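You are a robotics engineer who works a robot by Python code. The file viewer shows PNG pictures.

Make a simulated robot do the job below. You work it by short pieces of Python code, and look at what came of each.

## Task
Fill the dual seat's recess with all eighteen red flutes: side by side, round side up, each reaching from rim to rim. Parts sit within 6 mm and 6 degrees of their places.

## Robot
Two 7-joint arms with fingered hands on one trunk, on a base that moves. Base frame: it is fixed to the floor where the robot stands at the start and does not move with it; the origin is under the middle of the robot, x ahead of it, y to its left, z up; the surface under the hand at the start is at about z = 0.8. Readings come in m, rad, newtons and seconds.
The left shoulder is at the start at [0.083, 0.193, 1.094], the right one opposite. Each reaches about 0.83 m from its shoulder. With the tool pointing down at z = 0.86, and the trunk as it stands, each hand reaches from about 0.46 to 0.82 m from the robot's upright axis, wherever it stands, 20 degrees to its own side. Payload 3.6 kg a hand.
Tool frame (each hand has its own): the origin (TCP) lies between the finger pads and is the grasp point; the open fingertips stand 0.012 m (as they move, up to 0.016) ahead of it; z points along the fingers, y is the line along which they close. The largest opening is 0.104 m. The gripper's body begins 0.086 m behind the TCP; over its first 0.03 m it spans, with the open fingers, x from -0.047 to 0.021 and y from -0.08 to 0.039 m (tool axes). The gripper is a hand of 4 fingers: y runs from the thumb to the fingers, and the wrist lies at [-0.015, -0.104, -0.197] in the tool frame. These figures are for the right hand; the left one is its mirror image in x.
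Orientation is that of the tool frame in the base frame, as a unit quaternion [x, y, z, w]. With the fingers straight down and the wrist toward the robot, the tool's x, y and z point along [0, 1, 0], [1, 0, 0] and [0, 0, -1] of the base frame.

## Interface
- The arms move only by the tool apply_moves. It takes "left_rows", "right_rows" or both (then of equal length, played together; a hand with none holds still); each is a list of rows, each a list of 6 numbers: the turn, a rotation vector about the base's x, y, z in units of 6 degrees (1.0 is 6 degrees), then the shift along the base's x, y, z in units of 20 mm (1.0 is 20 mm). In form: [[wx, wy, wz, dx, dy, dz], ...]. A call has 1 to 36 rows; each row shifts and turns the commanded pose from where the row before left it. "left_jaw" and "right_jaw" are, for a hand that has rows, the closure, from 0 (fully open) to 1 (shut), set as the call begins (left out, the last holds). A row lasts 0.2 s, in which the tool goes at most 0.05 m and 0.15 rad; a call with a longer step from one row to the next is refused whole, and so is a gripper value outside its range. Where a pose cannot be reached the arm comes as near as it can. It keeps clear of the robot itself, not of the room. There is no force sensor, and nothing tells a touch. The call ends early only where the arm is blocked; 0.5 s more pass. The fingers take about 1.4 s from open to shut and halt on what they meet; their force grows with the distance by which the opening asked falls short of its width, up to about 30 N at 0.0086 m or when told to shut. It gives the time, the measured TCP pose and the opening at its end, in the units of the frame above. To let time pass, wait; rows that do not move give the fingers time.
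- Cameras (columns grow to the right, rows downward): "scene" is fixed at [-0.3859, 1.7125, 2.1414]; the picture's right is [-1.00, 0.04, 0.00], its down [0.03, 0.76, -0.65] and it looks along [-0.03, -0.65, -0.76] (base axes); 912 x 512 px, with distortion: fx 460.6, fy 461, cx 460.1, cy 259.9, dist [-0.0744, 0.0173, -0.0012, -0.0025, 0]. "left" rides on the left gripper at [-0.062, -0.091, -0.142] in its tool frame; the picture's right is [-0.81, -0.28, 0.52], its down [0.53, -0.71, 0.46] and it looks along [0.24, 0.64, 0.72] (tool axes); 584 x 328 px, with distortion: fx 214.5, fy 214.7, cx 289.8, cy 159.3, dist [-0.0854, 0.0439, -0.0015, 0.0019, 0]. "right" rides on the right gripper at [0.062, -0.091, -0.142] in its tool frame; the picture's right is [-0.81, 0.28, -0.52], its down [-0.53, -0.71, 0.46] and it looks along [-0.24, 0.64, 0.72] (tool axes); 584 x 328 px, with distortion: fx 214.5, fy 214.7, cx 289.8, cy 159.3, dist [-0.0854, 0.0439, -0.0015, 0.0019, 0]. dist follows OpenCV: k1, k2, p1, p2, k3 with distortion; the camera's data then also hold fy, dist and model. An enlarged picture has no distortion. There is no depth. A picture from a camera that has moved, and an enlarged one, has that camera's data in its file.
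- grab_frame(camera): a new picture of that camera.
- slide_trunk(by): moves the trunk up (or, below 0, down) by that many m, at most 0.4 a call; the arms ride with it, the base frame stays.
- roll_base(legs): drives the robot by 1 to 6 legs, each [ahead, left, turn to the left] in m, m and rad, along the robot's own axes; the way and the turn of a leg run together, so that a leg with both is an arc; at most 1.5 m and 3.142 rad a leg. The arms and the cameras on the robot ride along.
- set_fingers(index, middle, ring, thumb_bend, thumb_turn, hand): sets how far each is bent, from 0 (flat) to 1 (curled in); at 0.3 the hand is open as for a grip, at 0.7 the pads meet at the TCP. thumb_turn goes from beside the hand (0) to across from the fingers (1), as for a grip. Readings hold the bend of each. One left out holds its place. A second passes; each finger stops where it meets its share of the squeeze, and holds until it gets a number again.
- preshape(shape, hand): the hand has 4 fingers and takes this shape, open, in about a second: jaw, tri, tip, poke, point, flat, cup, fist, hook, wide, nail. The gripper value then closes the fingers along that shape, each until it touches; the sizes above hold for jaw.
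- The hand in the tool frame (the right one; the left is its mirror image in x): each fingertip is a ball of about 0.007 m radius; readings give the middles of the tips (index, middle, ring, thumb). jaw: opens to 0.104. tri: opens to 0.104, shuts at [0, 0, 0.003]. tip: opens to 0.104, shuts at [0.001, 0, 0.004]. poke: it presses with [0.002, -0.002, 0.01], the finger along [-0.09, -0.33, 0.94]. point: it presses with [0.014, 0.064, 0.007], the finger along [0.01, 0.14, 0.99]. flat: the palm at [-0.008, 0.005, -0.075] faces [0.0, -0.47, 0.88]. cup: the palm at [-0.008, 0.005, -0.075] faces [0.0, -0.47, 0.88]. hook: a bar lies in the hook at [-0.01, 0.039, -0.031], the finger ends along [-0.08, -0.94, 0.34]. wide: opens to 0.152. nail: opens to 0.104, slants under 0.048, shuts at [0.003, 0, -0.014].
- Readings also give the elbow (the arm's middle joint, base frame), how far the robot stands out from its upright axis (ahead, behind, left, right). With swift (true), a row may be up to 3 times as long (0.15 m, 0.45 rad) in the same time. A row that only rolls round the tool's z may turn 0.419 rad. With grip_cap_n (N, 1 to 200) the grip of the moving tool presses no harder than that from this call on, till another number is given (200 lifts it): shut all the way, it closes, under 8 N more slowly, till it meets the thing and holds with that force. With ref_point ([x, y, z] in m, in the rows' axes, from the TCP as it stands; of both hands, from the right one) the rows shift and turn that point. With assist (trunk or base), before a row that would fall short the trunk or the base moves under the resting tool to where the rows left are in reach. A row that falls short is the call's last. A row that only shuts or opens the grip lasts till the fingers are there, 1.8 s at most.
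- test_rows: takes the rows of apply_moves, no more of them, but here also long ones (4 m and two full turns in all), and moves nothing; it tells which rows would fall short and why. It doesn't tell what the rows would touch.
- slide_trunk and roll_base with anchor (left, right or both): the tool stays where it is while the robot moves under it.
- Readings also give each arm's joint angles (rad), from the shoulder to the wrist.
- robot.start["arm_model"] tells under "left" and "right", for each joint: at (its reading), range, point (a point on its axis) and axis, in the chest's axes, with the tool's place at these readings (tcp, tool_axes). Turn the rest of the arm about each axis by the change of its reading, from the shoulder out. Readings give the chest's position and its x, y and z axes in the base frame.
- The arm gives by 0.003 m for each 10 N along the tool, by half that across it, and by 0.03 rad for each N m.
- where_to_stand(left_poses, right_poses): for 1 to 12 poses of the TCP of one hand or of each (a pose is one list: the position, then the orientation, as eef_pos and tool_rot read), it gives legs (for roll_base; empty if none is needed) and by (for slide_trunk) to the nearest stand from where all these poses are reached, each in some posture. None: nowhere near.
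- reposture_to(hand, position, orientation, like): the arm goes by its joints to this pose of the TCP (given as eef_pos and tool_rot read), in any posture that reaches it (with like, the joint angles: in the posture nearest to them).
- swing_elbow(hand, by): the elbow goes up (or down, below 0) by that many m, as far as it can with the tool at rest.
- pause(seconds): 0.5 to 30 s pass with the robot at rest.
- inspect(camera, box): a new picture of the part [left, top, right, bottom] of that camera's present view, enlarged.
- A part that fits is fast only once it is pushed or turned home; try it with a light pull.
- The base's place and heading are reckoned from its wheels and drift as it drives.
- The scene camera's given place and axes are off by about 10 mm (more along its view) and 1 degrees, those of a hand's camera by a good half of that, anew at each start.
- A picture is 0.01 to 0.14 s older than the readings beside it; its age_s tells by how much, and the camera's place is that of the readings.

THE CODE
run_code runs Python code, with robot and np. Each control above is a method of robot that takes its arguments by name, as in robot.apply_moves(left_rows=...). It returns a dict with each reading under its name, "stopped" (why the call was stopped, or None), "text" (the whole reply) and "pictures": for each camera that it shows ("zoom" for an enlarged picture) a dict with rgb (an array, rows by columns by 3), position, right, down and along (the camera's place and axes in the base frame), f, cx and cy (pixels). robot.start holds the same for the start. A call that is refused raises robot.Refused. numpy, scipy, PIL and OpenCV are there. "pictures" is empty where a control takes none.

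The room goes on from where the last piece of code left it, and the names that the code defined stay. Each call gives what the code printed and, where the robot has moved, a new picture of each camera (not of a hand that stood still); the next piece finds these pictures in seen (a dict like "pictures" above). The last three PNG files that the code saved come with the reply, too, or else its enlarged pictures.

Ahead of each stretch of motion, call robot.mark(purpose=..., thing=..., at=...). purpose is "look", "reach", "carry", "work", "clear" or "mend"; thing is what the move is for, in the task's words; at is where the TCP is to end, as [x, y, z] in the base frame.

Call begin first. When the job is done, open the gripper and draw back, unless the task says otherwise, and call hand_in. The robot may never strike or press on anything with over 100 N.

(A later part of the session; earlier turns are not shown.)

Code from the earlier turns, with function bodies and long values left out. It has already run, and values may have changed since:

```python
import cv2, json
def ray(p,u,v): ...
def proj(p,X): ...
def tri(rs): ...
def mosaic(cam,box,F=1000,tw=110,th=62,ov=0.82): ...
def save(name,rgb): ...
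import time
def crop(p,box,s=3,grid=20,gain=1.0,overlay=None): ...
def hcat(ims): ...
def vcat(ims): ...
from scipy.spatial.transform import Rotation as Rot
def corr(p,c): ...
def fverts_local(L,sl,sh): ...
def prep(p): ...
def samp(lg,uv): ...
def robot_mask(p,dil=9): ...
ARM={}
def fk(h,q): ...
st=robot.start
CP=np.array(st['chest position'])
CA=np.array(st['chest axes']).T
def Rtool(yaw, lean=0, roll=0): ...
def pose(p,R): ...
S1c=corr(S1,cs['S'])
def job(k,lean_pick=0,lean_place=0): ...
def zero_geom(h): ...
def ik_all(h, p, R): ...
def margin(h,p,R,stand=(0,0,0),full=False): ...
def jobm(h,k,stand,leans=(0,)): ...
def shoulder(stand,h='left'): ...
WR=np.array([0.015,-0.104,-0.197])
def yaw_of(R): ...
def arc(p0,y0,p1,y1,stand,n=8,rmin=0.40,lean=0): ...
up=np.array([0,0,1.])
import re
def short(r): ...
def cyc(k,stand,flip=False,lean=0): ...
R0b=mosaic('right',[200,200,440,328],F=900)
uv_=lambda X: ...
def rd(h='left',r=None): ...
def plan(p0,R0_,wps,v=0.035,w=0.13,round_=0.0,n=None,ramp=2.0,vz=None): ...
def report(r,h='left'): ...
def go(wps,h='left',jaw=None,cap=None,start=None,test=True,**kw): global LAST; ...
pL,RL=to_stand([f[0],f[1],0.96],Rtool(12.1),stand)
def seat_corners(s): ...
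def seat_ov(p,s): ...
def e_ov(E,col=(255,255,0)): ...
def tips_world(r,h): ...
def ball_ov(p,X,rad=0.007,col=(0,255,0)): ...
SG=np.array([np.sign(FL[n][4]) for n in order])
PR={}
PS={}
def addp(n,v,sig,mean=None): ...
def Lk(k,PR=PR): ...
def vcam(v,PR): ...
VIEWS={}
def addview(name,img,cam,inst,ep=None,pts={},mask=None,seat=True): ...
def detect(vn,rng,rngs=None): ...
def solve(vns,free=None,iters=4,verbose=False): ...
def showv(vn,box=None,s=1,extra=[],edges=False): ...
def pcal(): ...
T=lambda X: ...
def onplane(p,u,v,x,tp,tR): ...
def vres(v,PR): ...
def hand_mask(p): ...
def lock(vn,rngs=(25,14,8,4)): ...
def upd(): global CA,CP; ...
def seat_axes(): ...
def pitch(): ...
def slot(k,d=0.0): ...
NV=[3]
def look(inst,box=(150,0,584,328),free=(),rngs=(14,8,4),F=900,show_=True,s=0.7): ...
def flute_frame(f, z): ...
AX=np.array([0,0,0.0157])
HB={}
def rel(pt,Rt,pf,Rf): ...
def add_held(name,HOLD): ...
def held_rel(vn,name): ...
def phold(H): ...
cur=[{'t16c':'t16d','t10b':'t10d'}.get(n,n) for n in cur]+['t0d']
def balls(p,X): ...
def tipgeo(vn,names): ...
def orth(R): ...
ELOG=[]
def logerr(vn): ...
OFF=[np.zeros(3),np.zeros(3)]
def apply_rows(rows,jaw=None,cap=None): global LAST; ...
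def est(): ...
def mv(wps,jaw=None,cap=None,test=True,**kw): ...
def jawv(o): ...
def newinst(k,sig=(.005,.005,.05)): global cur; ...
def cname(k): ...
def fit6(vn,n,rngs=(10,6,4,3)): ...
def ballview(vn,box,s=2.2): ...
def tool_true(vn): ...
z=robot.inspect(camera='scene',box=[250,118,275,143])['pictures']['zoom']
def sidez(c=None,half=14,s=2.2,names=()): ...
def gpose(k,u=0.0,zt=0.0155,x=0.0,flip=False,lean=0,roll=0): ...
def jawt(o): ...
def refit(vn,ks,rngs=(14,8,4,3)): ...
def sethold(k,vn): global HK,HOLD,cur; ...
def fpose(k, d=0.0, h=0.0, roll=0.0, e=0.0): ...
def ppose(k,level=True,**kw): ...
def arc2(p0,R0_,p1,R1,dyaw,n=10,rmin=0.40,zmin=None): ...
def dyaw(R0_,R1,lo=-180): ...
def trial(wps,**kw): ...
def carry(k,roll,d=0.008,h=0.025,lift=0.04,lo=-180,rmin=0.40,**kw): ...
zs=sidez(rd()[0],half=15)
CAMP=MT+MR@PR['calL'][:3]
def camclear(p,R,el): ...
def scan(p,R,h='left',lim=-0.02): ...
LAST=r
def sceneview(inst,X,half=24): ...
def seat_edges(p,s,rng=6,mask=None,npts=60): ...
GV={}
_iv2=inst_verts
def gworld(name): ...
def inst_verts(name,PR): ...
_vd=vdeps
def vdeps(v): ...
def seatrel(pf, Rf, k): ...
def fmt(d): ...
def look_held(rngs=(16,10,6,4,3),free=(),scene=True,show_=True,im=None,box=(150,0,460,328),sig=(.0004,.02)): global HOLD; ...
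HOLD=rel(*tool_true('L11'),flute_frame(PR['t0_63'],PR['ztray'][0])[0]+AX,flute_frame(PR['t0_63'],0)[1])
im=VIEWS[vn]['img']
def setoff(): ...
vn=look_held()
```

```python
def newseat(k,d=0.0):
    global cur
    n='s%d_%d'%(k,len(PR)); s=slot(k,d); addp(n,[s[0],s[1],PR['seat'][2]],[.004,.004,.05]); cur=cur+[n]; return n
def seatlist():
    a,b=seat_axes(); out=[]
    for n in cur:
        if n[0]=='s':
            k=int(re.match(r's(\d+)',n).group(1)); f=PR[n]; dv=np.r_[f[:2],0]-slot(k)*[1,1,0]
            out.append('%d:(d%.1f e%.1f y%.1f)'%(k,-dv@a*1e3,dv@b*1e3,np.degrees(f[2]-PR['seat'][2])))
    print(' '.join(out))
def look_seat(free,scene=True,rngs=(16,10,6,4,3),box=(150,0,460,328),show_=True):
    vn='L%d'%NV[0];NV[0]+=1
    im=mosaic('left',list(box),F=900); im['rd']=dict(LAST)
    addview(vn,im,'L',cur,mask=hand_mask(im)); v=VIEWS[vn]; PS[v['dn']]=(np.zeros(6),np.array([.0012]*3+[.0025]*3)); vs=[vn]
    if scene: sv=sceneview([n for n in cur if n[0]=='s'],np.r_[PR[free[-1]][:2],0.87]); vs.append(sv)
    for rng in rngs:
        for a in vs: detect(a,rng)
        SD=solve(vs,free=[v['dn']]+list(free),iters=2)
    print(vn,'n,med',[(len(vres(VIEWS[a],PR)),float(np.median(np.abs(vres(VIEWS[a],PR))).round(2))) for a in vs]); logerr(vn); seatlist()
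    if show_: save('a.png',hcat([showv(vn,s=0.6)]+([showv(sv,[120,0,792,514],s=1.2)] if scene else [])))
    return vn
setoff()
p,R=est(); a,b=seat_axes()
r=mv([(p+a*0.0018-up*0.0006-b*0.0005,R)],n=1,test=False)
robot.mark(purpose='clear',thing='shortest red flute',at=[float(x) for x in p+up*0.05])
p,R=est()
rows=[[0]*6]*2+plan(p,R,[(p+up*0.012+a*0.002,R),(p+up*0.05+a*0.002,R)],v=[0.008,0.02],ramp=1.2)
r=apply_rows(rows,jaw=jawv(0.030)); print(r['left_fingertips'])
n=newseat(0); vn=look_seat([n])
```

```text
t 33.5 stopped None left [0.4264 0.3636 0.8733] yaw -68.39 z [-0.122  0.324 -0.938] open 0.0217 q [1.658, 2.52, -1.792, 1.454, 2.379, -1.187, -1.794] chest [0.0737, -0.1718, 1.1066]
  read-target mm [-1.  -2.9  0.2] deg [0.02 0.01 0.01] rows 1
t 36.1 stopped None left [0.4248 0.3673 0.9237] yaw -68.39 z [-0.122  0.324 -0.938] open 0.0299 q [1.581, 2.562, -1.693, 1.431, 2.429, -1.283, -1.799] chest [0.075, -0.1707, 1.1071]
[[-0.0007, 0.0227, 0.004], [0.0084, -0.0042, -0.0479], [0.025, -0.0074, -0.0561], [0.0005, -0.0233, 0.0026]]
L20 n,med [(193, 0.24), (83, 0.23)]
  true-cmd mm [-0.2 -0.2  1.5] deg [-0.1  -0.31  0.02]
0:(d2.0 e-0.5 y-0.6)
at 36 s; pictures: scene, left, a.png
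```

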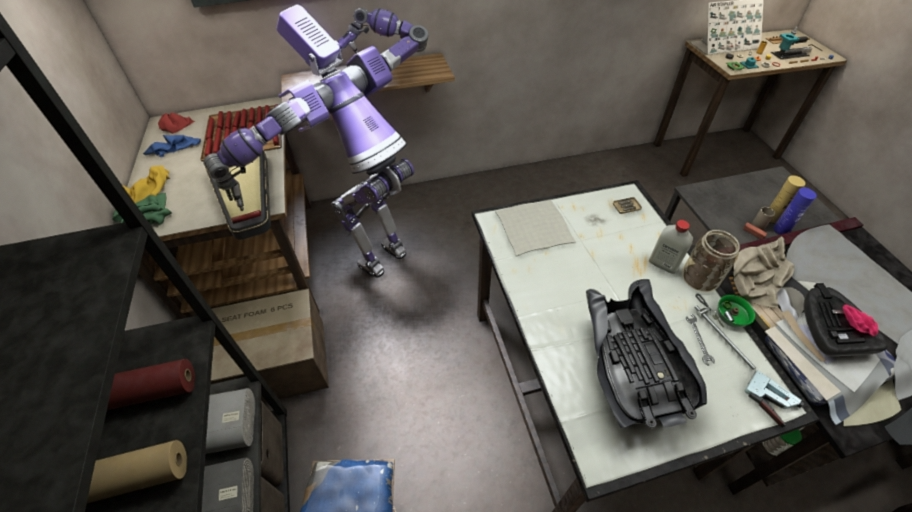

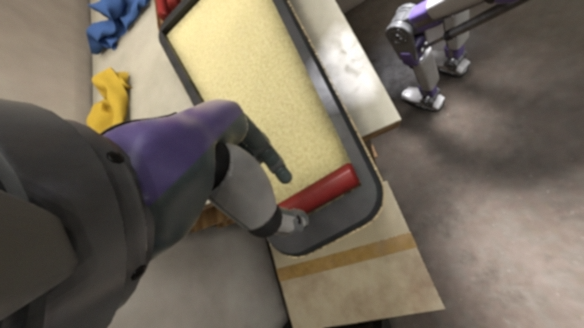

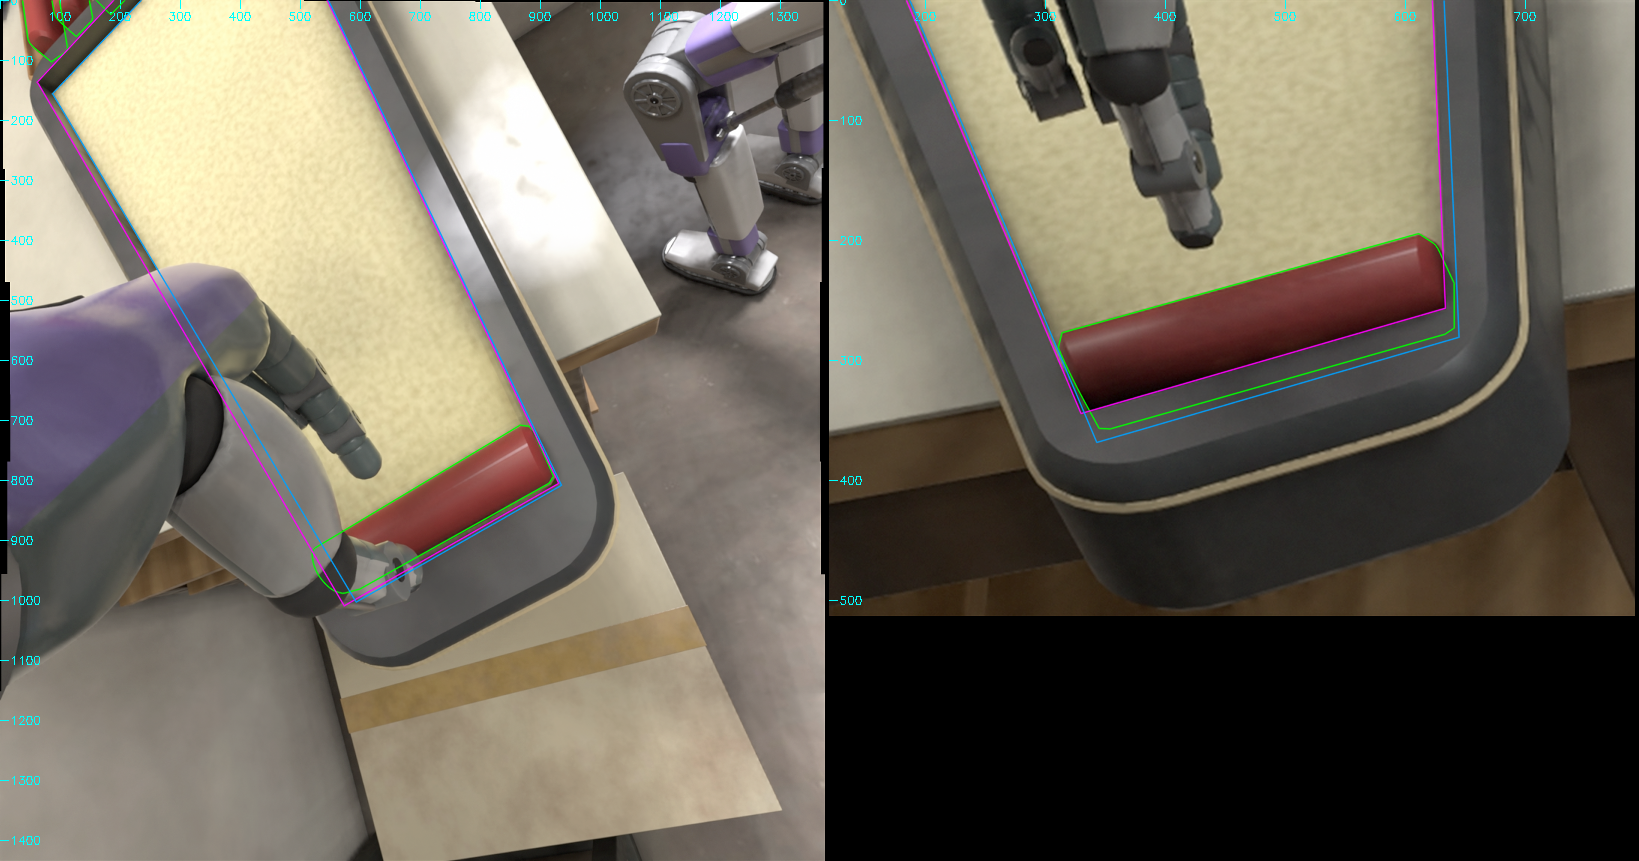

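```python
Ru=Rot.from_euler('z',11.72,degrees=True).as_matrix()
def cam_of(img,key,ep=None): return vcam(dict(img=img,cam=key,dn=None,ep=ep),PR)
pa=vcam(dict(img=R0b,cam='R',dn='dR0',ep='ep1'),PR); pS=vcam(VIEWS['S0'],PR); pR2=vcam(VIEWS['R2'],PR)
X,e=tri([ray(pa,299,231),ray(pS,633.5,88),ray(pR2,629,388)]); print('shelf',uv_(X),np.round(e,4)); SHELF=X
for n in cur:
    if n[0]=='t': print(n,uv_([*PR[n][:2],0])[:2],np.degrees(PR[n][2]).round(1))
def uline(p,u,z,v0=-0.66,v1=-0.27):
    X=np.stack([np.full(40,u),np.linspace(v0,v1,40),np.full(40,z)],1)@Ru.T; X=X[((X-p['position'])@p['along'])>0.03]; return proj(p,X)
zt_=PR['ztray'][0]
ims=[]
for vn_,box,s_ in (('L12',[1150,820,1550,1220],1.3),('R2',[240,220,440,420],2.6),('S2',[560,90,680,210],4.3),('R0',[400,820,600,1020],2.6)):
    p=vcam(VIEWS[vn_],PR)
    ims.append(crop(p,box,s_,gain=1.4,overlay=[(uline(p,0.3735,zt_+0.012),(0,255,0)),(uline(p,0.3675,zt_+0.012),(0,255,255)),(uline(p,0.3735,zt_),(255,0,255))]))
save('a.png',vcat([hcat(ims[:2]),hcat(ims[2:])]))
```

```text
shelf [ 0.3376 -0.4725  0.9222] [0.0004 0.0009 0.0008]
t1 [ 0.3929 -0.5724] 12.0
t2 [ 0.5234 -0.5747] 11.6
t3 [ 0.7206 -0.337 ] 11.8
t4 [ 0.5997 -0.5555] 6.5
t5 [ 0.6857 -0.5778] 13.7
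t6 [ 0.6439 -0.5617] 11.8
t7 [ 0.4833 -0.5581] 11.7
t8 [ 0.5636 -0.3616] 11.8
t9 [ 0.5636 -0.5514] 11.7
t10_59 [ 0.4977 -0.3699] 8.3
t11 [ 0.7303 -0.5063] 12.0
t12 [ 0.6037 -0.3748] 11.7
t13 [ 0.639  -0.3691] 11.7
t14 [ 0.6839 -0.3814] 11.7
t15_62 [ 0.5261 -0.3851] 10.3
t16_60 [ 0.4025 -0.3887] 16.4
t17 [ 0.4433 -0.5249] 11.8
at 36 s; pictures: a.png
```

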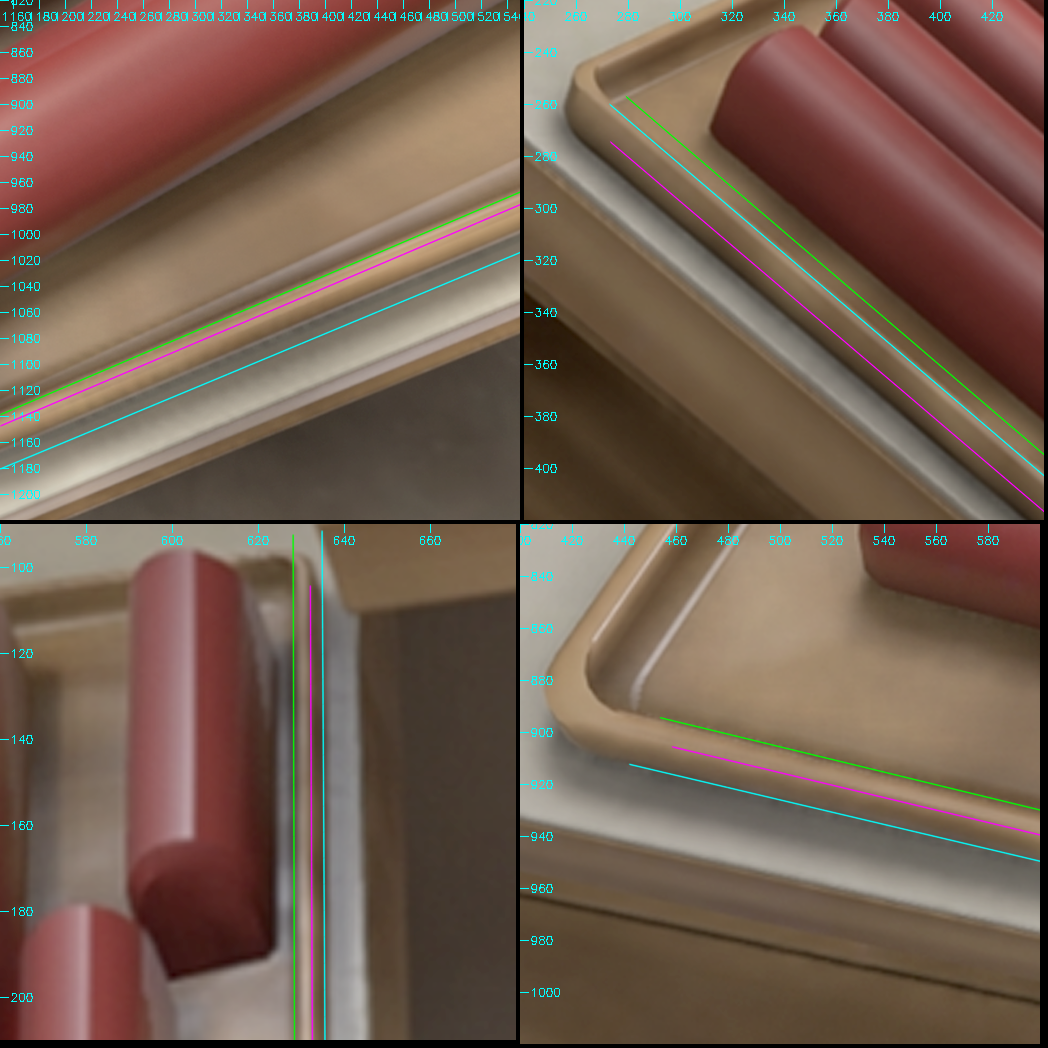

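```python
def approach(hv,ztop=0.93,lo=-180,rmin=0.42,n=10):
    p,R=est(); top=(np.r_[hv[0][:2],max(ztop,hv[0][2]+0.015)],hv[1])
    return arc2(p,R,*top,dyaw(R,hv[1],lo),rmin=rmin,n=n)+[hv]
g=gpose(1,roll=14,zt=0.015); print(g[1][:,1].round(2))
hv=gpose(1,roll=14,zt=0.050)
w=approach(hv,ztop=0.95); print(trial(w+[g],v=0.04,round_=0.7))
OFF[0]=np.array([.0003,-.0015,.0008]); OFF[1]=np.radians([.1,-.3,0])
robot.mark(purpose='reach',thing='second red flute',at=[float(x) for x in g[0]])
r=mv(w,v=[0.045]*10+[0.025],round_=0.7)
vn=look(cur,box=(150,0,584,328)); logerr(vn); tipgeo(vn,['t1','t17'])
z=robot.inspect(camera='right',box=[265,20,375,120])['pictures']['zoom']; save('b.png',z['rgb'])
zs=sidez(half=25); save('c.png',zs['rgb'])
```

```text
[ 0.95  0.2  -0.24]
(30, 'left hand would fall short: row 24, 25, 26, 27 (row 24: joint 2 at its end (1 is at the shoulder); short by 0.016 m and 0.017 rad; another posture of the arm reaches the last pose; with assist the robot looks for a place from which the rows are in reach)')
NOT MOVED left hand would fall short: row 22, 23, 24 (row 22: joint 2 at its end (1 is at the shoulder); short by 0.028 m and 0.035 rad; another posture of the arm reaches the last pose; with assist the robot looks for a place from which the rows are in reach)
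left fingertips at the last pose, as now bent (base frame): [[0.523, -0.476, 0.848], [0.508, -0.471, 0.905], [0.504, -0.454, 0.914], [0.48, -0.485, 0.86]]
Traceback (most recent call last):
  File "code61", line 10, in <module>
    r=mv(w,v=[0.045]*10+[0.025],round_=0.7)
  File "code44", line 25, in mv
    if not t['text'].startswith('every'): print('NOT MOVED',t['text']); raise RuntimeError('reach')
                                                                        ^^^^^^^^^^^^^^^^^^^^^^^^^^^
RuntimeError: reach
at 36 s; pictures: scene
```

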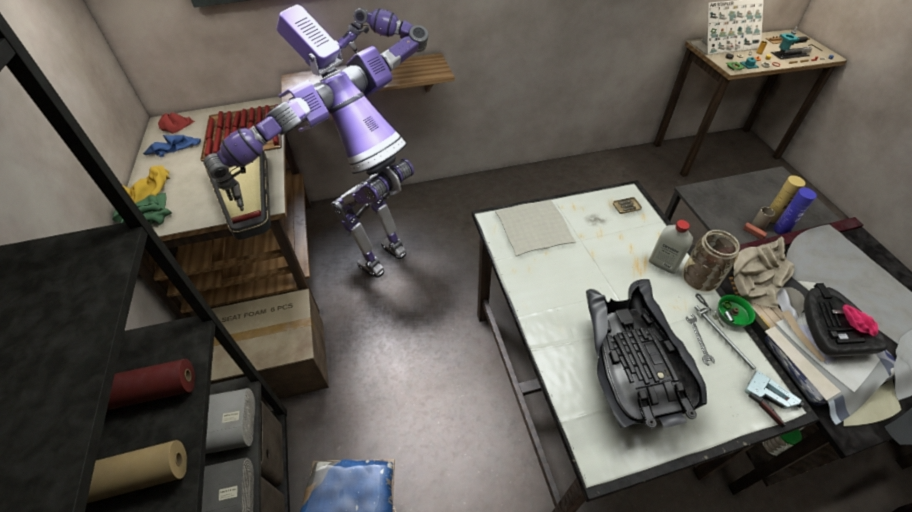

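```python
def sim(q,wps,cp,ca,Wt=np.ones(7),steps=8,h='left',pull=0.0,qrest=None):
    q=np.array(q,float); rg=ARM[h]['rng']; p,R,_,_=fk(h,q); p=cp+ca@p;R=orth(ca@R); out=[]
    for P1,R1 in wps:
        rv=Rot.from_matrix(R1@R.T).as_rotvec(); n=max(1,int(max(np.linalg.norm(P1-p)/0.008,np.linalg.norm(rv)/0.025)))
        for t in np.arange(1,n+1)/n:
            pt=ca.T@(p+(P1-p)*t-cp); Rt=ca.T@Rot.from_rotvec(rv*t).as_matrix()@R
            for it in range(4):
                pp,RR,Pj,A=fk(h,q); e=np.r_[pt-pp,0.3*Rot.from_matrix(Rt@orth(RR).T).as_rotvec()]
                J=np.vstack([np.cross(A,pp-Pj).T,0.3*A.T]); w=Wt.copy()
                for _ in range(3):
                    dq=w*(J.T@np.linalg.solve((J*w)@J.T+1e-5*np.eye(6),e)); bad=((q+dq<rg[:,0])|(q+dq>rg[:,1]))&(w>1e-5)
                    if not bad.any(): break
                    w[bad]=1e-6
                q=np.clip(q+dq,rg[:,0],rg[:,1])
        p,R=P1,R1; pp,RR,Pj,A=fk(h,q)
        out.append(dict(q=q.copy(),el=cp+ca@Pj[3],err=np.linalg.norm(cp+ca@pp-P1)+0.2*Rot.from_matrix(R1@orth(ca@RR).T).magnitude(),m=np.minimum(q-rg[:,0],rg[:,1]-q).min(),cam=camclear(P1,R1,cp+ca@Pj[3])[2]))
    return out
p12,R12=tool_true('L12'); p16,R16=tool_true('L16')
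w=[(p12+[0,0,0.04],R12)]+arc2(p12+[0,0,0.04],R12,p16+[0,0,.022],R16,dyaw(R12,R16))+[(p16,R16)]
print('real end [2.33 2.539 -1.422 1.454 1.693 -1.784 -1.487] elbow [0.181 0.268 1.052]')
for Wt in (np.ones(7),np.array([.3,.3,.3,.3,1,1,1]),np.array([.1,.1,.1,.1,1,1,1])):
    o=sim(VIEWS['L12']['img']['rd']['left_joint angles'],w,CP,CA,Wt); print(o[-1]['q'].round(2),o[-1]['el'].round(3),[round(x['el'][2],2) for x in o])
print('real [2.382, 1.025, -1.593, 2.372, 1.274, -2.019, 2.183]')
for Wt in (np.ones(7),np.array([.3,.3,.3,.3,1,1,1])):
    o=sim(st['left_joint angles'],[(pL,RL)],np.array(st['chest position']),orth(np.array(st['chest axes']).T),Wt); print(o[-1]['q'].round(2),o[-1]['el'].round(3))
print('real right [1.428, 1.81, -0.38, 2.239, 2.313, -1.272, -0.497]')
for Wt in (np.ones(7),np.array([.3,.3,.3,.3,1,1,1])):
    o=sim(st['right_joint angles'],[(np.array([0.33,-0.27,1.05]),Rtool(62))],np.array(st['chest position']),orth(np.array(st['chest axes']).T),Wt,h='right'); print(o[-1]['q'].round(2),o[-1]['el'].round(3))
```

```text
real end [2.33 2.539 -1.422 1.454 1.693 -1.784 -1.487] elbow [0.181 0.268 1.052]
[ 2.47  2.52 -1.37  1.45  1.57 -1.91 -1.48] [0.192 0.263 1.027] [np.float64(1.15), np.float64(1.14), np.float64(1.13), np.float64(1.11), np.float64(1.09), np.float64(1.07), np.float64(1.05), np.float64(1.04), np.float64(1.03), np.float64(1.03), np.float64(1.04), np.float64(1.03)]
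[ 2.53  2.51 -1.34  1.45  1.5  -1.96 -1.48] [0.198 0.261 1.014] [np.float64(1.15), np.float64(1.14), np.float64(1.12), np.float64(1.11), np.float64(1.09), np.float64(1.07), np.float64(1.06), np.float64(1.04), np.float64(1.02), np.float64(1.01), np.float64(1.02), np.float64(1.01)]
[ 2.53  2.51 -1.34  1.45  1.5  -1.96 -1.48] [0.198 0.261 1.014] [np.float64(1.15), np.float64(1.14), np.float64(1.12), np.float64(1.11), np.float64(1.09), np.float64(1.07), np.float64(1.06), np.float64(1.04), np.float64(1.02), np.float64(1.01), np.float64(1.02), np.float64(1.01)]
real [2.382, 1.025, -1.593, 2.372, 1.274, -2.019, 2.183]
[ 2.43  1.02 -1.63  2.38  1.3  -2.01  2.2 ] [0.264 0.443 1.146]
[ 2.43  1.02 -1.63  2.38  1.3  -2.01  2.2 ] [0.264 0.443 1.145]
real right [1.428, 1.81, -0.38, 2.239, 2.313, -1.272, -0.497]
[ 1.44  1.82 -0.38  2.24  2.32 -1.27 -0.5 ] [ 0.051 -0.498  1.157]
[ 1.29  1.94 -0.32  2.24  2.41 -1.18 -0.61] [ 0.036 -0.487  1.19 ]
at 36 s; pictures: none, as the robot has not moved
```

```python
def chest_for(stand,dz):
    t=np.radians(32.9-45*dz); Rz=Rot.from_euler('z',stand[2],degrees=True).as_matrix()
    ca=Rz@Rot.from_euler('y',t).as_matrix(); return np.array([stand[0],stand[1],0])+Rz@np.array([0.0656-0.3*dz,0,1.107+dz]),ca
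def keyposes(k,flip=False,lean=0,roll=28):
    g=gpose(k,flip=flip,lean=lean,roll=14 if k==1 else 0); y=-68.07 if (SG[k]>0)!=flip else 111.93
    R=Rtool(y,0,roll if y<0 else -roll)@Rot.from_euler('y',lean,degrees=True).as_matrix()
    return g,(slot(k)+[0,0,0.023],R)
def bestpost(p,R,zmax):
    Q,EL=ik_all('left',p,R)
    if Q is None: return -1
    rg=ARM['left']['rng'].copy(); rg[3,0]=0.35; m=np.minimum(Q-rg[:,0],rg[:,1]-Q).min(1)
    W=p+R@WR; c=R@(CAMP-WR); d=EL-W; d/=np.linalg.norm(d,axis=1)[:,None]; s_=d@c; cl=np.where(s_>0,np.linalg.norm(c-s_[:,None]*d,axis=1),0.1)
    m=np.minimum(m,(cl-0.055)*20); m=np.where((Q[:,5]<0)&(Q[:,0]>0.6)&(EL[:,2]>0.98)&(EL[:,2]<zmax),m,-1)
    return m.max()
FLIP={10,15,16}
keepc=CP.copy(),CA.copy(); RES=[]
t0=time.time()
KP={k:keyposes(k,k in FLIP) for k in (1,2,3,5,7,8,10,11,14,15,17)}
for dz in (0,0.1,0.15,0.2):
    for hd in (-43,-30,-15):
        for sx in (0.21,0.25,0.29,0.33):
            for sy in (-0.04,-0.08,-0.12):
                cp,ca=chest_for((0,0,hd),dz); S=cp+ca@[.02,.1926,0]; stand_=(sx-S[0],sy-S[1],hd); CP,CA=chest_for(stand_,dz)
                ms=[(bestpost(*a,S[2]+0.06),bestpost(*b,S[2]+0.06)) for a,b in KP.values()]
                RES.append((dz,np.round(stand_,3),np.array(ms)))
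CP,CA=keepc; print(time.time()-t0)
for dz in (0,0.1,0.15,0.2):
    rr_=sorted([r for r in RES if r[0]==dz],key=lambda r:-np.sort(r[2].ravel())[:3].sum())[:3]
    for r_ in rr_: print(dz,r_[1],'\n  pick',r_[2][:,0].round(2),'\n  place',r_[2][:,1].round(2))
```

```text
8.833820819854736
0 [  0.042  -0.246 -30.   ] 
  pick [0.55 0.57 0.81 0.45 0.53 0.39 0.42 0.6  0.74 0.44 0.45] 
  place [0.26 0.17 0.62 0.54 0.4  0.13 0.2  0.25 0.41 0.4  0.48]
0 [  0.081  -0.285 -15.   ] 
  pick [0.47 0.53 0.82 0.45 0.51 0.39 0.44 0.6  0.76 0.44 0.49] 
  place [0.26 0.17 0.45 0.3  0.16 0.14 0.2  0.25 0.2  0.29 0.43]
0 [  0.082  -0.246 -30.   ] 
  pick [0.55 0.53 0.76 0.71 0.49 0.25 0.38 0.75 0.69 0.39 0.41] 
  place [0.25 0.21 0.5  0.43 0.4  0.07 0.19 0.26 0.41 0.44 0.48]
0.1 [  0.108  -0.26  -30.   ] 
  pick [0.57 0.56 0.89 0.55 0.49 0.4  0.52 0.7  0.82 0.53 0.43] 
  place [0.43 0.39 0.61 0.53 0.42 0.42 0.5  0.54 0.53 0.52 0.54]
0.1 [  0.149  -0.292 -15.   ] 
  pick [0.44 0.5  0.87 0.49 0.46 0.4  0.5  0.7  0.78 0.52 0.43] 
  place [0.58 0.59 0.49 0.33 0.24 0.52 0.54 0.58 0.53 0.52 0.54]
0.1 [  0.068  -0.26  -30.   ] 
  pick [0.61 0.62 0.9  0.13 0.55 0.54 0.56 0.36 0.87 0.57 0.48] 
  place [0.51 0.51 0.64 0.55 0.42 0.51 0.53 0.57 0.64 0.64 0.42]
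0.15 [  0.16   -0.268 -30.   ] 
  pick [0.55 0.56 0.85 0.65 0.49 0.4  0.56 0.81 0.79 0.57 0.4 ] 
  place [0.37 0.4  0.54 0.48 0.4  0.44 0.5  0.53 0.46 0.45 0.46]
0.15 [  0.12   -0.268 -30.   ] 
  pick [0.6  0.61 0.9  0.35 0.54 0.52 0.59 0.54 0.86 0.6  0.45] 
  place [0.4  0.43 0.58 0.5  0.43 0.55 0.61 0.65 0.6  0.6  0.39]
0.15 [  0.203  -0.296 -15.   ] 
  pick [0.39 0.46 0.85 0.51 0.42 0.4  0.54 0.74 0.78 0.55 0.39] 
  place [0.54 0.61 0.46 0.37 0.22 0.65 0.57 0.53 0.46 0.45 0.46]
0.2 [  0.173  -0.275 -30.   ] 
  pick [0.57 0.6  0.9  0.43 0.53 0.55 0.62 0.62 0.87 0.63 0.45] 
  place [0.28 0.28 0.52 0.44 0.38 0.61 0.67 0.63 0.56 0.56 0.3 ]
0.2 [  0.213  -0.275 -30.   ] 
  pick [0.51 0.54 0.83 0.69 0.47 0.45 0.6  0.85 0.79 0.61 0.36] 
  place [0.24 0.25 0.48 0.41 0.34 0.45 0.57 0.53 0.44 0.43 0.43]
0.2 [  0.213  -0.235 -30.   ] 
  pick [0.44 0.51 0.86 0.46 0.48 0.49 0.6  0.71 0.74 0.61 0.41] 
  place [0.24 0.25 0.41 0.35 0.26 0.51 0.46 0.43 0.38 0.38 0.4 ]
at 36 s; pictures: none, as the robot has not moved
```

```python
def arcS(S,p0,R0_,p1,R1,dy,n=6,rmin=0.40):
    w0_=p0+R0_@WR-S; w1=p1+R1@WR-S
    r0=np.hypot(*w0_[:2]); r1=np.hypot(*w1[:2]); a0=np.arctan2(w0_[1],w0_[0]); a1=np.arctan2(w1[1],w1[0])
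    rm=(r0+r1)/2; rs=np.hypot(*((w0_+w1)/2)[:2]); dip=rm-max(rs,min(rmin,max(r0,r1)))
    Rz=lambda d:Rot.from_euler('z',d,degrees=True).as_matrix()
    rest=Rot.from_matrix((Rz(dy)@R0_).T@R1).as_rotvec(); out=[]
    for t in np.arange(1,n+1)/n:
        r=r0+(r1-r0)*t-dip*4*t*(1-t); a=a0+(a1-a0)*t; R=Rz(dy*t)@R0_@Rot.from_rotvec(rest*t).as_matrix()
        q=S+[r*np.cos(a),r*np.sin(a),0]-R@WR; q[2]=p0[2]+(p1[2]-p0[2])*t
        out.append((q,R))
    return out
def yawU(R):
    y=yaw_of(R); return y-360 if y>150 else y
def simjob(stand_,dz,ks,elz=-0.06,leans={},q0=None,start=None,flips=FLIP,rmin=0.4):
    global CP,CA
    keepc=CP,CA; cp,ca=chest_for(stand_,dz); CP,CA=cp,ca; S=cp+ca@[.02,.1926,0]
    p,R=start or est()
    if q0 is None:
        Q,EL=ik_all('left',p,R); rg=ARM['left']['rng']; m=np.minimum(Q-rg[:,0],rg[:,1]-Q).min(1)
        c=np.where((m>0)&(Q[:,5]<0)&(Q[:,0]>0.6),np.abs(EL[:,2]-S[2]-elz),9); q=Q[c.argmin()]; print('start',q.round(2),EL[c.argmin()].round(3),c.min().round(3))
    else: q=q0
    CP,CA=keepc
    for k in ks:
        g,pl=keyposes(k,k in flips,leans.get(k,0)); gt=(np.r_[g[0][:2],0.925],g[1]); pt=(pl[0]+[0,0,0.05],pl[1])
        w1=arcS(S,p,R,*gt,yawU(g[1])-yawU(R),rmin=rmin)+[g]; w2=[gt]+arcS(S,*gt,*pt,yawU(pl[1])-yawU(g[1]),rmin=rmin)+[pl]
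        o=sim(q,w1+w2+[pt],cp,ca); q=o[-1]['q']; p,R=pt; a=o[len(w1)-1]; b=o[-2]
        print(k,'err %.3f'%max(x['err'] for x in o),'pick m %.2f elz %.2f cam %.3f'%(a['m'],a['el'][2],a['cam']),'| place m %.2f elz %.2f cam %.3f'%(b['m'],b['el'][2],b['cam']),'| min m %.2f cam %.3f elz %.2f'%(min(x['m'] for x in o),min(x['cam'] for x in o),min(x['el'][2] for x in o)),b['q'].round(1))
t0=time.time()
print('knee',[(lambda o,d:(o+d*(0.15-o[1])/d[1]).round(3))(*ray(S1c,u,v)) for u,v in [(748,628),(768,628)]])
for stand_,dz in [((0.10,-0.19,-43),0.12),((0.12,-0.22,-36),0.15)]:
    print(stand_,dz); simjob(stand_,dz,range(1,18),elz=-0.03)
print(time.time()-t0)
```

```text
knee [array([0.152, 0.15 , 0.478]), array([0.118, 0.15 , 0.476])]
(0.1, -0.19, -43) 0.12
start [ 1.87  2.55 -1.95  1.3   2.17 -1.23 -1.9 ] [0.222 0.227 1.252] 0.065
1 err 0.000 pick m 0.23 elz 1.05 cam 0.092 | place m 0.08 elz 1.25 cam 0.084 | min m 0.01 cam 0.080 elz 1.05 [ 1.8  2.5 -2.1  1.5  2.1 -1.  -1.7]
2 err 0.000 pick m 0.33 elz 1.06 cam 0.092 | place m 0.09 elz 1.26 cam 0.084 | min m 0.03 cam 0.081 elz 1.06 [ 1.8  2.5 -2.1  1.5  2.1 -0.9 -1.6]
3 err 0.000 pick m 0.78 elz 1.10 cam 0.092 | place m 0.00 elz 1.26 cam 0.092 | min m 0.00 cam 0.083 elz 1.10 [ 1.4  1.9 -2.1  1.9  1.  -1.6  3. ]
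4 err 0.000 pick m 0.60 elz 1.10 cam 0.092 | place m 0.00 elz 1.25 cam 0.092 | min m 0.00 cam 0.092 elz 1.10 [ 1.5  1.9 -2.1  2.   1.  -1.7  3. ]
5 err 0.000 pick m 0.68 elz 1.11 cam 0.092 | place m 0.01 elz 1.23 cam 0.092 | min m 0.01 cam 0.092 elz 1.11 [ 1.7  1.9 -2.2  2.   1.  -1.8  3. ]
6 err 0.000 pick m 0.73 elz 1.13 cam 0.092 | place m 0.01 elz 1.21 cam 0.092 | min m 0.01 cam 0.092 elz 1.13 [ 1.9  1.9 -2.3  2.   1.  -1.9  3. ]
7 err 0.000 pick m 0.42 elz 1.13 cam 0.092 | place m 0.01 elz 1.19 cam 0.092 | min m 0.00 cam 0.092 elz 1.13 [ 2.1  1.9 -2.4  2.   1.  -2.   3. ]
8 err 0.000 pick m 0.46 elz 1.15 cam 0.092 | place m 0.18 elz 1.25 cam 0.082 | min m 0.02 cam 0.077 elz 1.15 [ 1.9  2.4 -2.   1.9  1.7 -0.9 -1. ]
9 err 0.000 pick m 0.53 elz 1.12 cam 0.092 | place m 0.24 elz 1.25 cam 0.084 | min m 0.16 cam 0.079 elz 1.12 [ 1.8  2.3 -2.   2.   1.6 -0.9 -0.9]
10 err 0.000 pick m 0.72 elz 1.15 cam 0.079 | place m 0.29 elz 1.25 cam 0.085 | min m 0.21 cam 0.066 elz 1.15 [ 1.8  2.3 -1.9  2.   1.6 -0.9 -0.8]
11 err 0.000 pick m 0.91 elz 1.13 cam 0.092 | place m 0.35 elz 1.25 cam 0.087 | min m 0.27 cam 0.082 elz 1.13 [ 1.8  2.2 -1.9  2.   1.6 -0.9 -0.7]
12 err 0.000 pick m 0.60 elz 1.15 cam 0.092 | place m 0.41 elz 1.25 cam 0.088 | min m 0.34 cam 0.083 elz 1.15 [ 1.8  2.2 -1.9  2.1  1.5 -0.9 -0.6]
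13 err 0.000 pick m 0.69 elz 1.15 cam 0.092 | place m 0.43 elz 1.24 cam 0.089 | min m 0.38 cam 0.084 elz 1.15 [ 1.8  2.1 -1.9  2.1  1.5 -0.9 -0.5]
14 err 0.000 pick m 0.80 elz 1.15 cam 0.092 | place m 0.43 elz 1.24 cam 0.089 | min m 0.38 cam 0.086 elz 1.15 [ 1.8  2.  -1.8  2.1  1.5 -0.9 -0.4]
15 err 0.000 pick m 0.65 elz 1.14 cam 0.078 | place m 0.44 elz 1.23 cam 0.090 | min m 0.38 cam 0.064 elz 1.14 [ 1.8  1.9 -1.8  2.1  1.5 -0.9 -0.3]
16 err 0.000 pick m 0.72 elz 1.14 cam 0.078 | place m 0.45 elz 1.23 cam 0.090 | min m 0.39 cam 0.067 elz 1.14 [ 1.8  1.9 -1.8  2.1  1.4 -1.  -0.2]
17 err 0.000 pick m 0.28 elz 1.11 cam 0.092 | place m 0.47 elz 1.22 cam 0.091 | min m 0.11 cam 0.088 elz 1.11 [ 1.8  1.8 -1.8  2.   1.4 -1.  -0.2]
(0.12, -0.22, -36) 0.15
start [ 2.1   2.45 -1.89  1.23  1.9  -1.36 -1.86] [0.213 0.221 1.223] 0.004
1 err 0.000 pick m 0.57 elz 1.16 cam 0.092 | place m 0.13 elz 1.21 cam 0.077 | min m 0.10 cam 0.072 elz 1.16 [ 2.1  2.4 -2.   1.4  1.7 -1.2 -1.7]
2 err 0.000 pick m 0.60 elz 1.15 cam 0.092 | place m 0.14 elz 1.22 cam 0.076 | min m 0.10 cam 0.071 elz 1.15 [ 2.1  2.4 -2.1  1.5  1.7 -1.1 -1.6]
3 err 0.000 pick m 0.54 elz 1.20 cam 0.092 | place m 0.09 elz 1.23 cam 0.092 | min m 0.09 cam 0.073 elz 1.20 [ 2.   1.9 -2.5  1.8  0.8 -1.7  2.8]
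4 err 0.000 pick m 0.60 elz 1.17 cam 0.092 | place m 0.10 elz 1.23 cam 0.092 | min m 0.10 cam 0.092 elz 1.17 [ 2.   1.9 -2.5  1.9  0.8 -1.8  2.9]
5 err 0.000 pick m 0.55 elz 1.15 cam 0.092 | place m 0.03 elz 1.23 cam 0.092 | min m 0.03 cam 0.092 elz 1.15 [ 1.9  1.8 -2.4  1.9  0.9 -1.8  3. ]
6 err 0.005 pick m 0.61 elz 1.16 cam 0.092 | place m 0.02 elz 1.23 cam 0.092 | min m 0.02 cam 0.092 elz 1.16 [ 2.   1.7 -2.5  1.9  1.  -1.8  3. ]
7 err 0.014 pick m 0.54 elz 1.16 cam 0.092 | place m 0.01 elz 1.23 cam 0.092 | min m 0.00 cam 0.092 elz 1.16 [ 2.   1.7 -2.5  1.9  1.  -1.9  3. ]
8 err 0.000 pick m 0.50 elz 1.18 cam 0.092 | place m 0.29 elz 1.23 cam 0.079 | min m 0.04 cam 0.073 elz 1.18 [ 2.   2.3 -2.1  1.9  1.5 -1.  -1. ]
9 err 0.000 pick m 0.62 elz 1.16 cam 0.092 | place m 0.33 elz 1.23 cam 0.081 | min m 0.28 cam 0.074 elz 1.16 [ 2.   2.2 -2.1  1.9  1.5 -1.  -0.9]
10 err 0.000 pick m 0.57 elz 1.19 cam 0.085 | place m 0.38 elz 1.23 cam 0.082 | min m 0.32 cam 0.070 elz 1.19 [ 2.1  2.2 -2.1  2.   1.5 -1.  -0.8]
11 err 0.000 pick m 0.58 elz 1.17 cam 0.092 | place m 0.44 elz 1.23 cam 0.083 | min m 0.38 cam 0.077 elz 1.17 [ 2.1  2.1 -2.1  2.   1.4 -1.  -0.7]
12 err 0.000 pick m 0.46 elz 1.19 cam 0.092 | place m 0.43 elz 1.22 cam 0.085 | min m 0.43 cam 0.079 elz 1.19 [ 2.1  2.1 -2.1  2.   1.4 -1.  -0.6]
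13 err 0.000 pick m 0.46 elz 1.20 cam 0.092 | place m 0.41 elz 1.22 cam 0.086 | min m 0.41 cam 0.081 elz 1.20 [ 2.1  2.  -2.2  2.   1.4 -1.  -0.5]
14 err 0.000 pick m 0.47 elz 1.20 cam 0.092 | place m 0.38 elz 1.22 cam 0.088 | min m 0.38 cam 0.082 elz 1.20 [ 2.2  1.9 -2.2  2.   1.4 -1.  -0.4]
15 err 0.000 pick m 0.55 elz 1.18 cam 0.085 | place m 0.35 elz 1.22 cam 0.089 | min m 0.35 cam 0.075 elz 1.18 [ 2.2  1.8 -2.2  2.   1.4 -1.  -0.3]
16 err 0.000 pick m 0.51 elz 1.19 cam 0.086 | place m 0.31 elz 1.22 cam 0.090 | min m 0.31 cam 0.078 elz 1.19 [ 2.2  1.8 -2.3  2.   1.4 -1.  -0.3]
17 err 0.000 pick m 0.47 elz 1.17 cam 0.092 | place m 0.28 elz 1.23 cam 0.091 | min m 0.28 cam 0.088 elz 1.17 [ 2.2  1.7 -2.3  2.   1.4 -1.  -0.2]
32.32379102706909
at 36 s; pictures: none, as the robot has not moved
```

```python
robot.mark(purpose='reach',thing='second red flute',at=[float(x) for x in gpose(1,roll=14)[0]])
r=robot.slide_trunk(by=0.12); LAST=r; report(r); print(r['left_elbow'],r['chest axes'],r['right_eef_pos'])
r=robot.roll_base(legs=[[0.095,0,0]]); LAST=r; upd(); report(r); print(r['text'])
```

```text
t 38.1 stopped None left [0.4259 0.366  1.042 ] yaw -68.57 z [-0.128  0.324 -0.937] open 0.0299 q [1.716, 2.539, -1.531, 1.47, 2.089, -1.475, -1.552] chest [0.0558, -0.1553, 1.2265]
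[0.167, 0.2794, 1.2801] [[0.672, -0.6247, -0.3977], [0.6809, 0.7324, 0.0], [0.2913, -0.2708, 0.9175]] [0.0833, -0.5504, 1.1686]
t 39.9 stopped None left [0.4908 0.305  1.0418] yaw -68.55 z [-0.126  0.325 -0.937] open 0.0299 q [1.716, 2.539, -1.532, 1.47, 2.087, -1.471, -1.55] chest [0.12, -0.2145, 1.2282]
time: 39.9
left_eef_pos: [0.4908, 0.305, 1.0418]
left_tool_rot: [0.967, 0.183, -0.032, -0.174]
left_opening: 0.0299
left_shape: tip
left_bend: [0.57, 0.93, 0.95, 0.58, 1.0]
left_fingertips: [[-0.0007, 0.0227, 0.004], [0.0084, -0.0042, -0.0479], [0.025, -0.0074, -0.0561], [0.0005, -0.0233, 0.0026]]
left_joint angles: [1.716, 2.539, -1.532, 1.47, 2.087, -1.471, -1.55]
left_elbow: [0.2321, 0.2183, 1.2821]
right_eef_pos: [0.1497, -0.6115, 1.1701]
right_tool_rot: [0.578, 0.816, 0.001, -0.001]
right_opening: 0.1036
right_shape: jaw
right_bend: [0.3, 0.3, 0.3, 0.3, 0.97]
right_fingertips: [[0.0061, 0.0583, 0.0027], [-0.0116, 0.0585, 0.0038], [-0.0275, 0.0591, 0.0], [0.0004, -0.0592, 0.002]]
right_joint angles: [1.206, 1.628, -0.279, 2.173, 2.187, -1.381, -0.412]
right_elbow: [-0.2007, -0.6059, 1.2467]
trunk travel left (down, up): [-0.449, 0.087]
robot x, y, heading: [0.091, -0.1866, -0.743]
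stands out: [0.395, 0.26, 0.712, 0.572]
chest position: [0.12, -0.2145, 1.2282]
chest axes: [[0.6728, -0.6252, -0.3956], [0.6807, 0.7325, 0.0], [0.2898, -0.2693, 0.9184]]
at 40 s; pictures: scene, right, left
```

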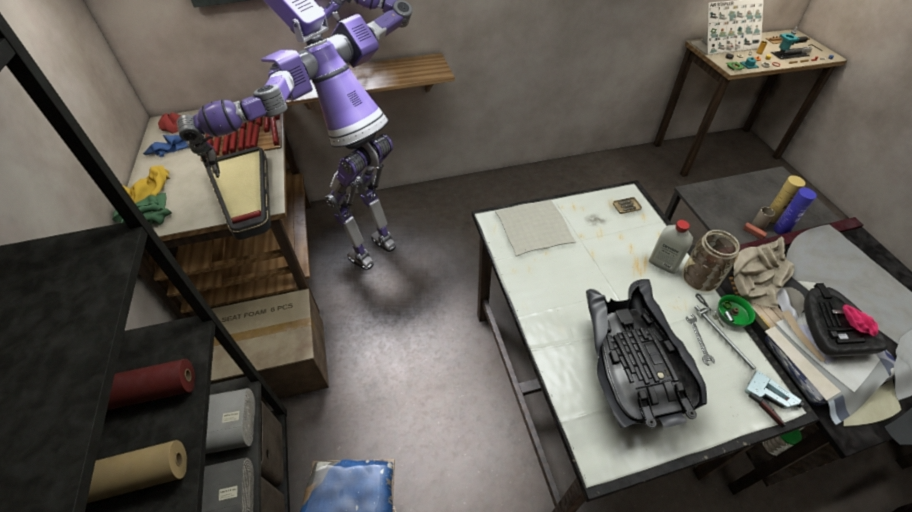

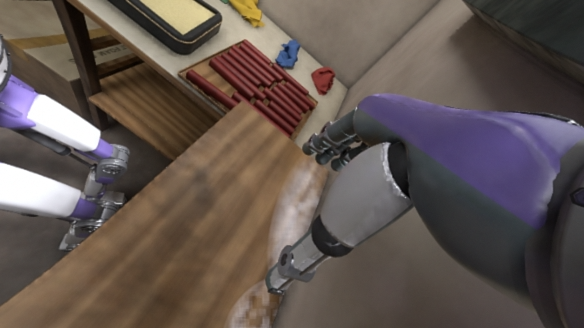

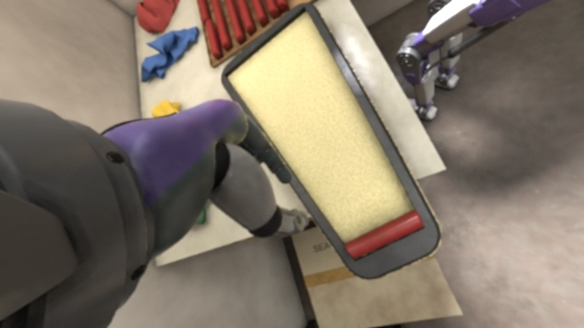

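```python
addp('ep2',[0,0,0],[.02,.02,.03])
for n,v in VIEWS.items():
    if v['cam']!='S' and not v['ep']: v['ep']='ep2'
im=mosaic('left',[130,0,480,328],F=900); im['rd']=dict(LAST); addview('LA',im,'L',cur,mask=hand_mask(im)); lock('LA',(16,10,6,4))
im=mosaic('right',[110,0,340,150],F=1000); im['rd']=dict(LAST); m=np.zeros(im['rgb'].shape[:2],np.uint8)
addview('RA',im,'R',cur); p=vcam(VIEWS['RA'],PR); c=np.array([SHELF,SHELF+Ru@[0,-.3,0],SHELF+Ru@[-.2,-.3,0],SHELF+Ru@[-.2,0,0]]); cv2.fillPoly(m,[proj(p,c).round().astype(np.int32)],1); VIEWS['RA']['mask']=cv2.dilate(m,np.ones((25,25)))>0; lock('RA',(8,5,4))
S3=mosaic('scene',[185,90,315,250],F=2700,tw=130,th=80); addview('SA',S3,'S',cur,mask=robot_mask(S3,5)&(np.arange(S3['rgb'].shape[0])[:,None]<385)); detect('SA',3)
for n in PR:
    if n[0] in 'ts' and n not in('seat','shape'): PS[n]=(PR[n].copy(),np.maximum(PS[n][1],0.03))
use=['R0','L0','S0','S2','L1','R1','L2','R2','L3','L10','L11','L16','S17','L18','S19','L20','S21','LA','RA','SA']
for n in use:
    if VIEWS[n]['dn']: PS[VIEWS[n]['dn']]=(np.zeros(6),np.array([.0008]*3+[.002]*3))
    detect(n,3)
t0=time.time(); SD=solve(use,iters=3,verbose=True); pcal(); print(PR['ep2'],SD['calL'],SD['seat'],time.time()-t0); seatlist(); print('pitch',pitch(),(PR['seat'][5]-18*pitch())/2,(PR['seat'][6]+PR['seat'][7])/2-Lk(8.5))
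save('a.png',showv('LA',s=0.7))
```

```text
LA lock [ 1.1  0.7 -0.5] [ 0.05  0.14 -0.12] med 0.22 497
RA lock [ 0.1 -2.1  0.5] [-0.06  0.04 -0.04] med 0.13 559
R0 1051 med|r| 0.12 d [ 0.1  0.1 -1.3] [ 0.06 -0.06  0.05]
L0 890 med|r| 0.16 d [ 0.  -0.6 -0.7] [-0.07  0.04 -0.01]
S0 623 med|r| 0.14 d  
S2 633 med|r| 0.14 d  
L1 118 med|r| 0.04 d [ 0.4 -0.4  1.1] [-0.03  0.01 -0.01]
R1 696 med|r| 0.10 d [-0.2  0.6  0.6] [ 0.06  0.05 -0.03]
L2 1538 med|r| 0.17 d [-0.2 -0.5  0.7] [ 0.16 -0.   -0.07]
R2 465 med|r| 0.11 d [ 0.  -0.2  0.6] [-0.02 -0.   -0.01]
L3 1178 med|r| 0.16 d [ 0.6 -0.2 -0.2] [ 0.15  0.03 -0.02]
L10 1214 med|r| 0.17 d [ 1.  -0.2 -0.7] [-0.04 -0.08  0.  ]
L11 1128 med|r| 0.17 d [1.4 0.  0.2] [0.05 0.02 0.05]
L16 189 med|r| 0.20 d [ 0.8 -0.2 -0.2] [-0.04  0.08  0.03]
S17 154 med|r| 0.24 d  
L18 141 med|r| 0.24 d [-0.3 -0.  -1.4] [-0.05  0.03 -0.04]
S19 119 med|r| 0.16 d  
L20 193 med|r| 0.26 d [-0.2  0.8 -0.4] [-0.08  0.07  0.09]
S21 83 med|r| 0.13 d  
LA 497 med|r| 0.20 d [ 0.5 -0.   0.3] [ 0.04  0.05 -0.07]
RA 559 med|r| 0.14 d [-0.7 -1.3  0.3] [-0.01 -0.   -0.01]
SA 443 med|r| 0.15 d  
calL [ -2.8   2.2 -12.1] [-0.1  -0.17 -0.07]
calR [-8.8  1.2  6.1] [0.37 0.34 0.24]
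calS [-14.3  12.3  -9.7] [-0.44  0.13  0.73]
seat [0.5086 0.1666 1.9507 0.8637 0.0129 0.4705 0.1118 0.2326] 111.77 ztray [0.8068] shape [0.0248 0.0162 0.0284 0.0017 0.0046 0.003  1.9695] len [0.11276 0.00666 0.14484] ep [-0.      0.0031 -0.0085]
[-0.00104986  0.00100803 -0.00024794] [0.00022724 0.00024082 0.00041051 0.00084715 0.00080479 0.00092267] [0.00044048 0.00046554 0.00118824 0.0004237  0.00005791 0.0003946  0.00013679 0.00021498] 40.84945559501648
0:(d1.1 e-0.6 y-0.8)
pitch 0.025916503935920963 0.001982056208156696 0.002882478826717133
at 40 s; pictures: a.png
```

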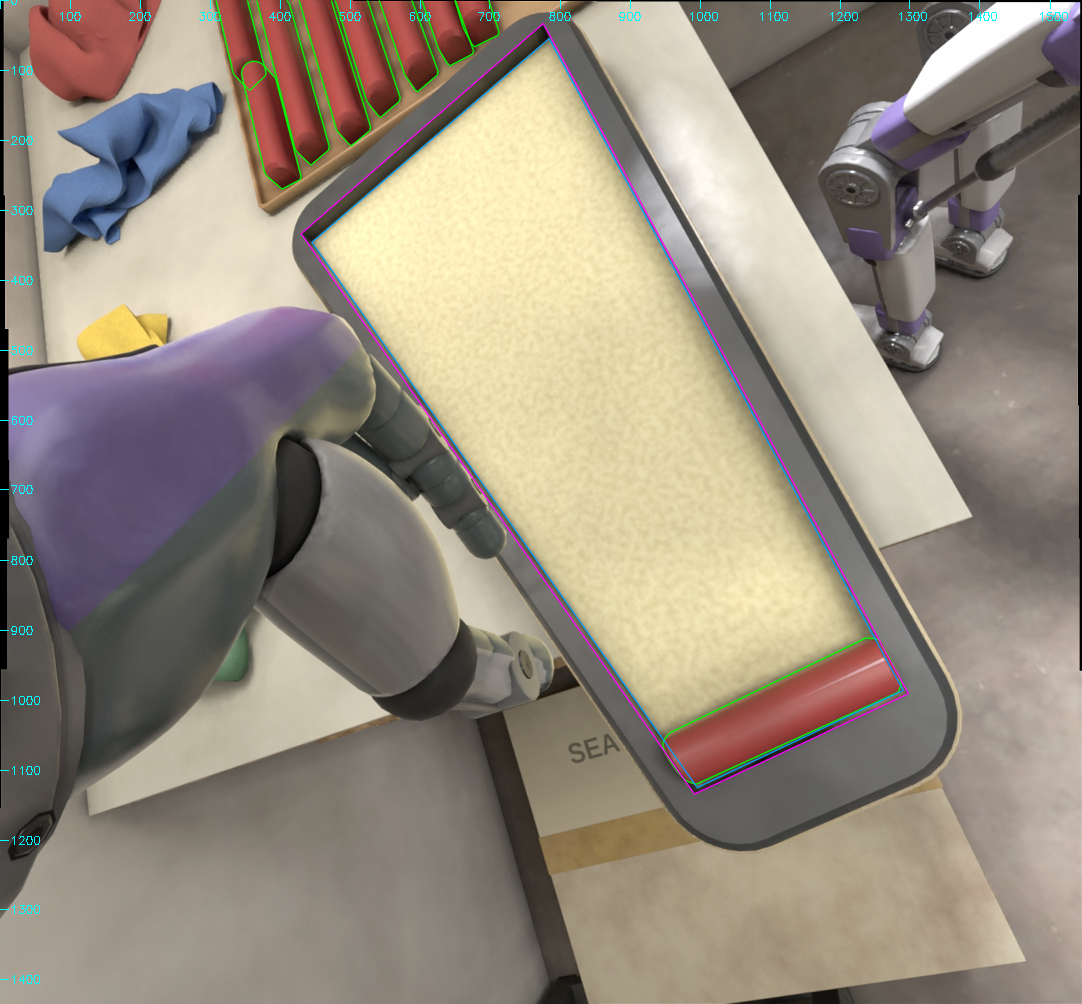

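```python
def pitch(): return 0.0260
seatlist()
p,R=tool_true('LA'); CMD=[p.copy(),R.copy()]; OFF=[np.zeros(3),np.zeros(3)]
def simrep(w):
    o=sim(LAST['left_joint angles'],w,CP,CA); print('sim: err %.3f minmargin %.2f cam %.3f elz %.2f | end m %.2f cam %.3f'%(max(x['err'] for x in o),min(x['m'] for x in o),min(x['cam'] for x in o),min(x['el'][2] for x in o),o[-1]['m'],o[-1]['cam']),o[-1]['q'].round(2)); return o
g=gpose(1,roll=14,zt=0.015); hv=gpose(1,roll=14,zt=0.050)
w=approach(hv,ztop=0.94); print(trial(w+[g],v=0.04,round_=0.7)); simrep(w+[g])
print(np.array([x[0] for x in w]).round(3))
```

```text
0:(d1.8 e-0.6 y-0.8)
(29, 'every row is in reach')
sim: err 0.000 minmargin 0.01 cam 0.058 elz 1.06 | end m 0.25 cam 0.092 [ 1.39  0.38 -1.35  1.58  0.68 -1.76  2.06]
[[ 0.574  0.228  1.033]
 [ 0.637  0.143  1.022]
 [ 0.681  0.052  1.012]
 [ 0.707 -0.041  1.002]
 [ 0.714 -0.132  0.992]
 [ 0.703 -0.219  0.981]
 [ 0.676 -0.299  0.971]
 [ 0.632 -0.371  0.961]
 [ 0.574 -0.431  0.95 ]
 [ 0.501 -0.478  0.94 ]
 [ 0.501 -0.478  0.859]]
at 40 s; pictures: scene
```

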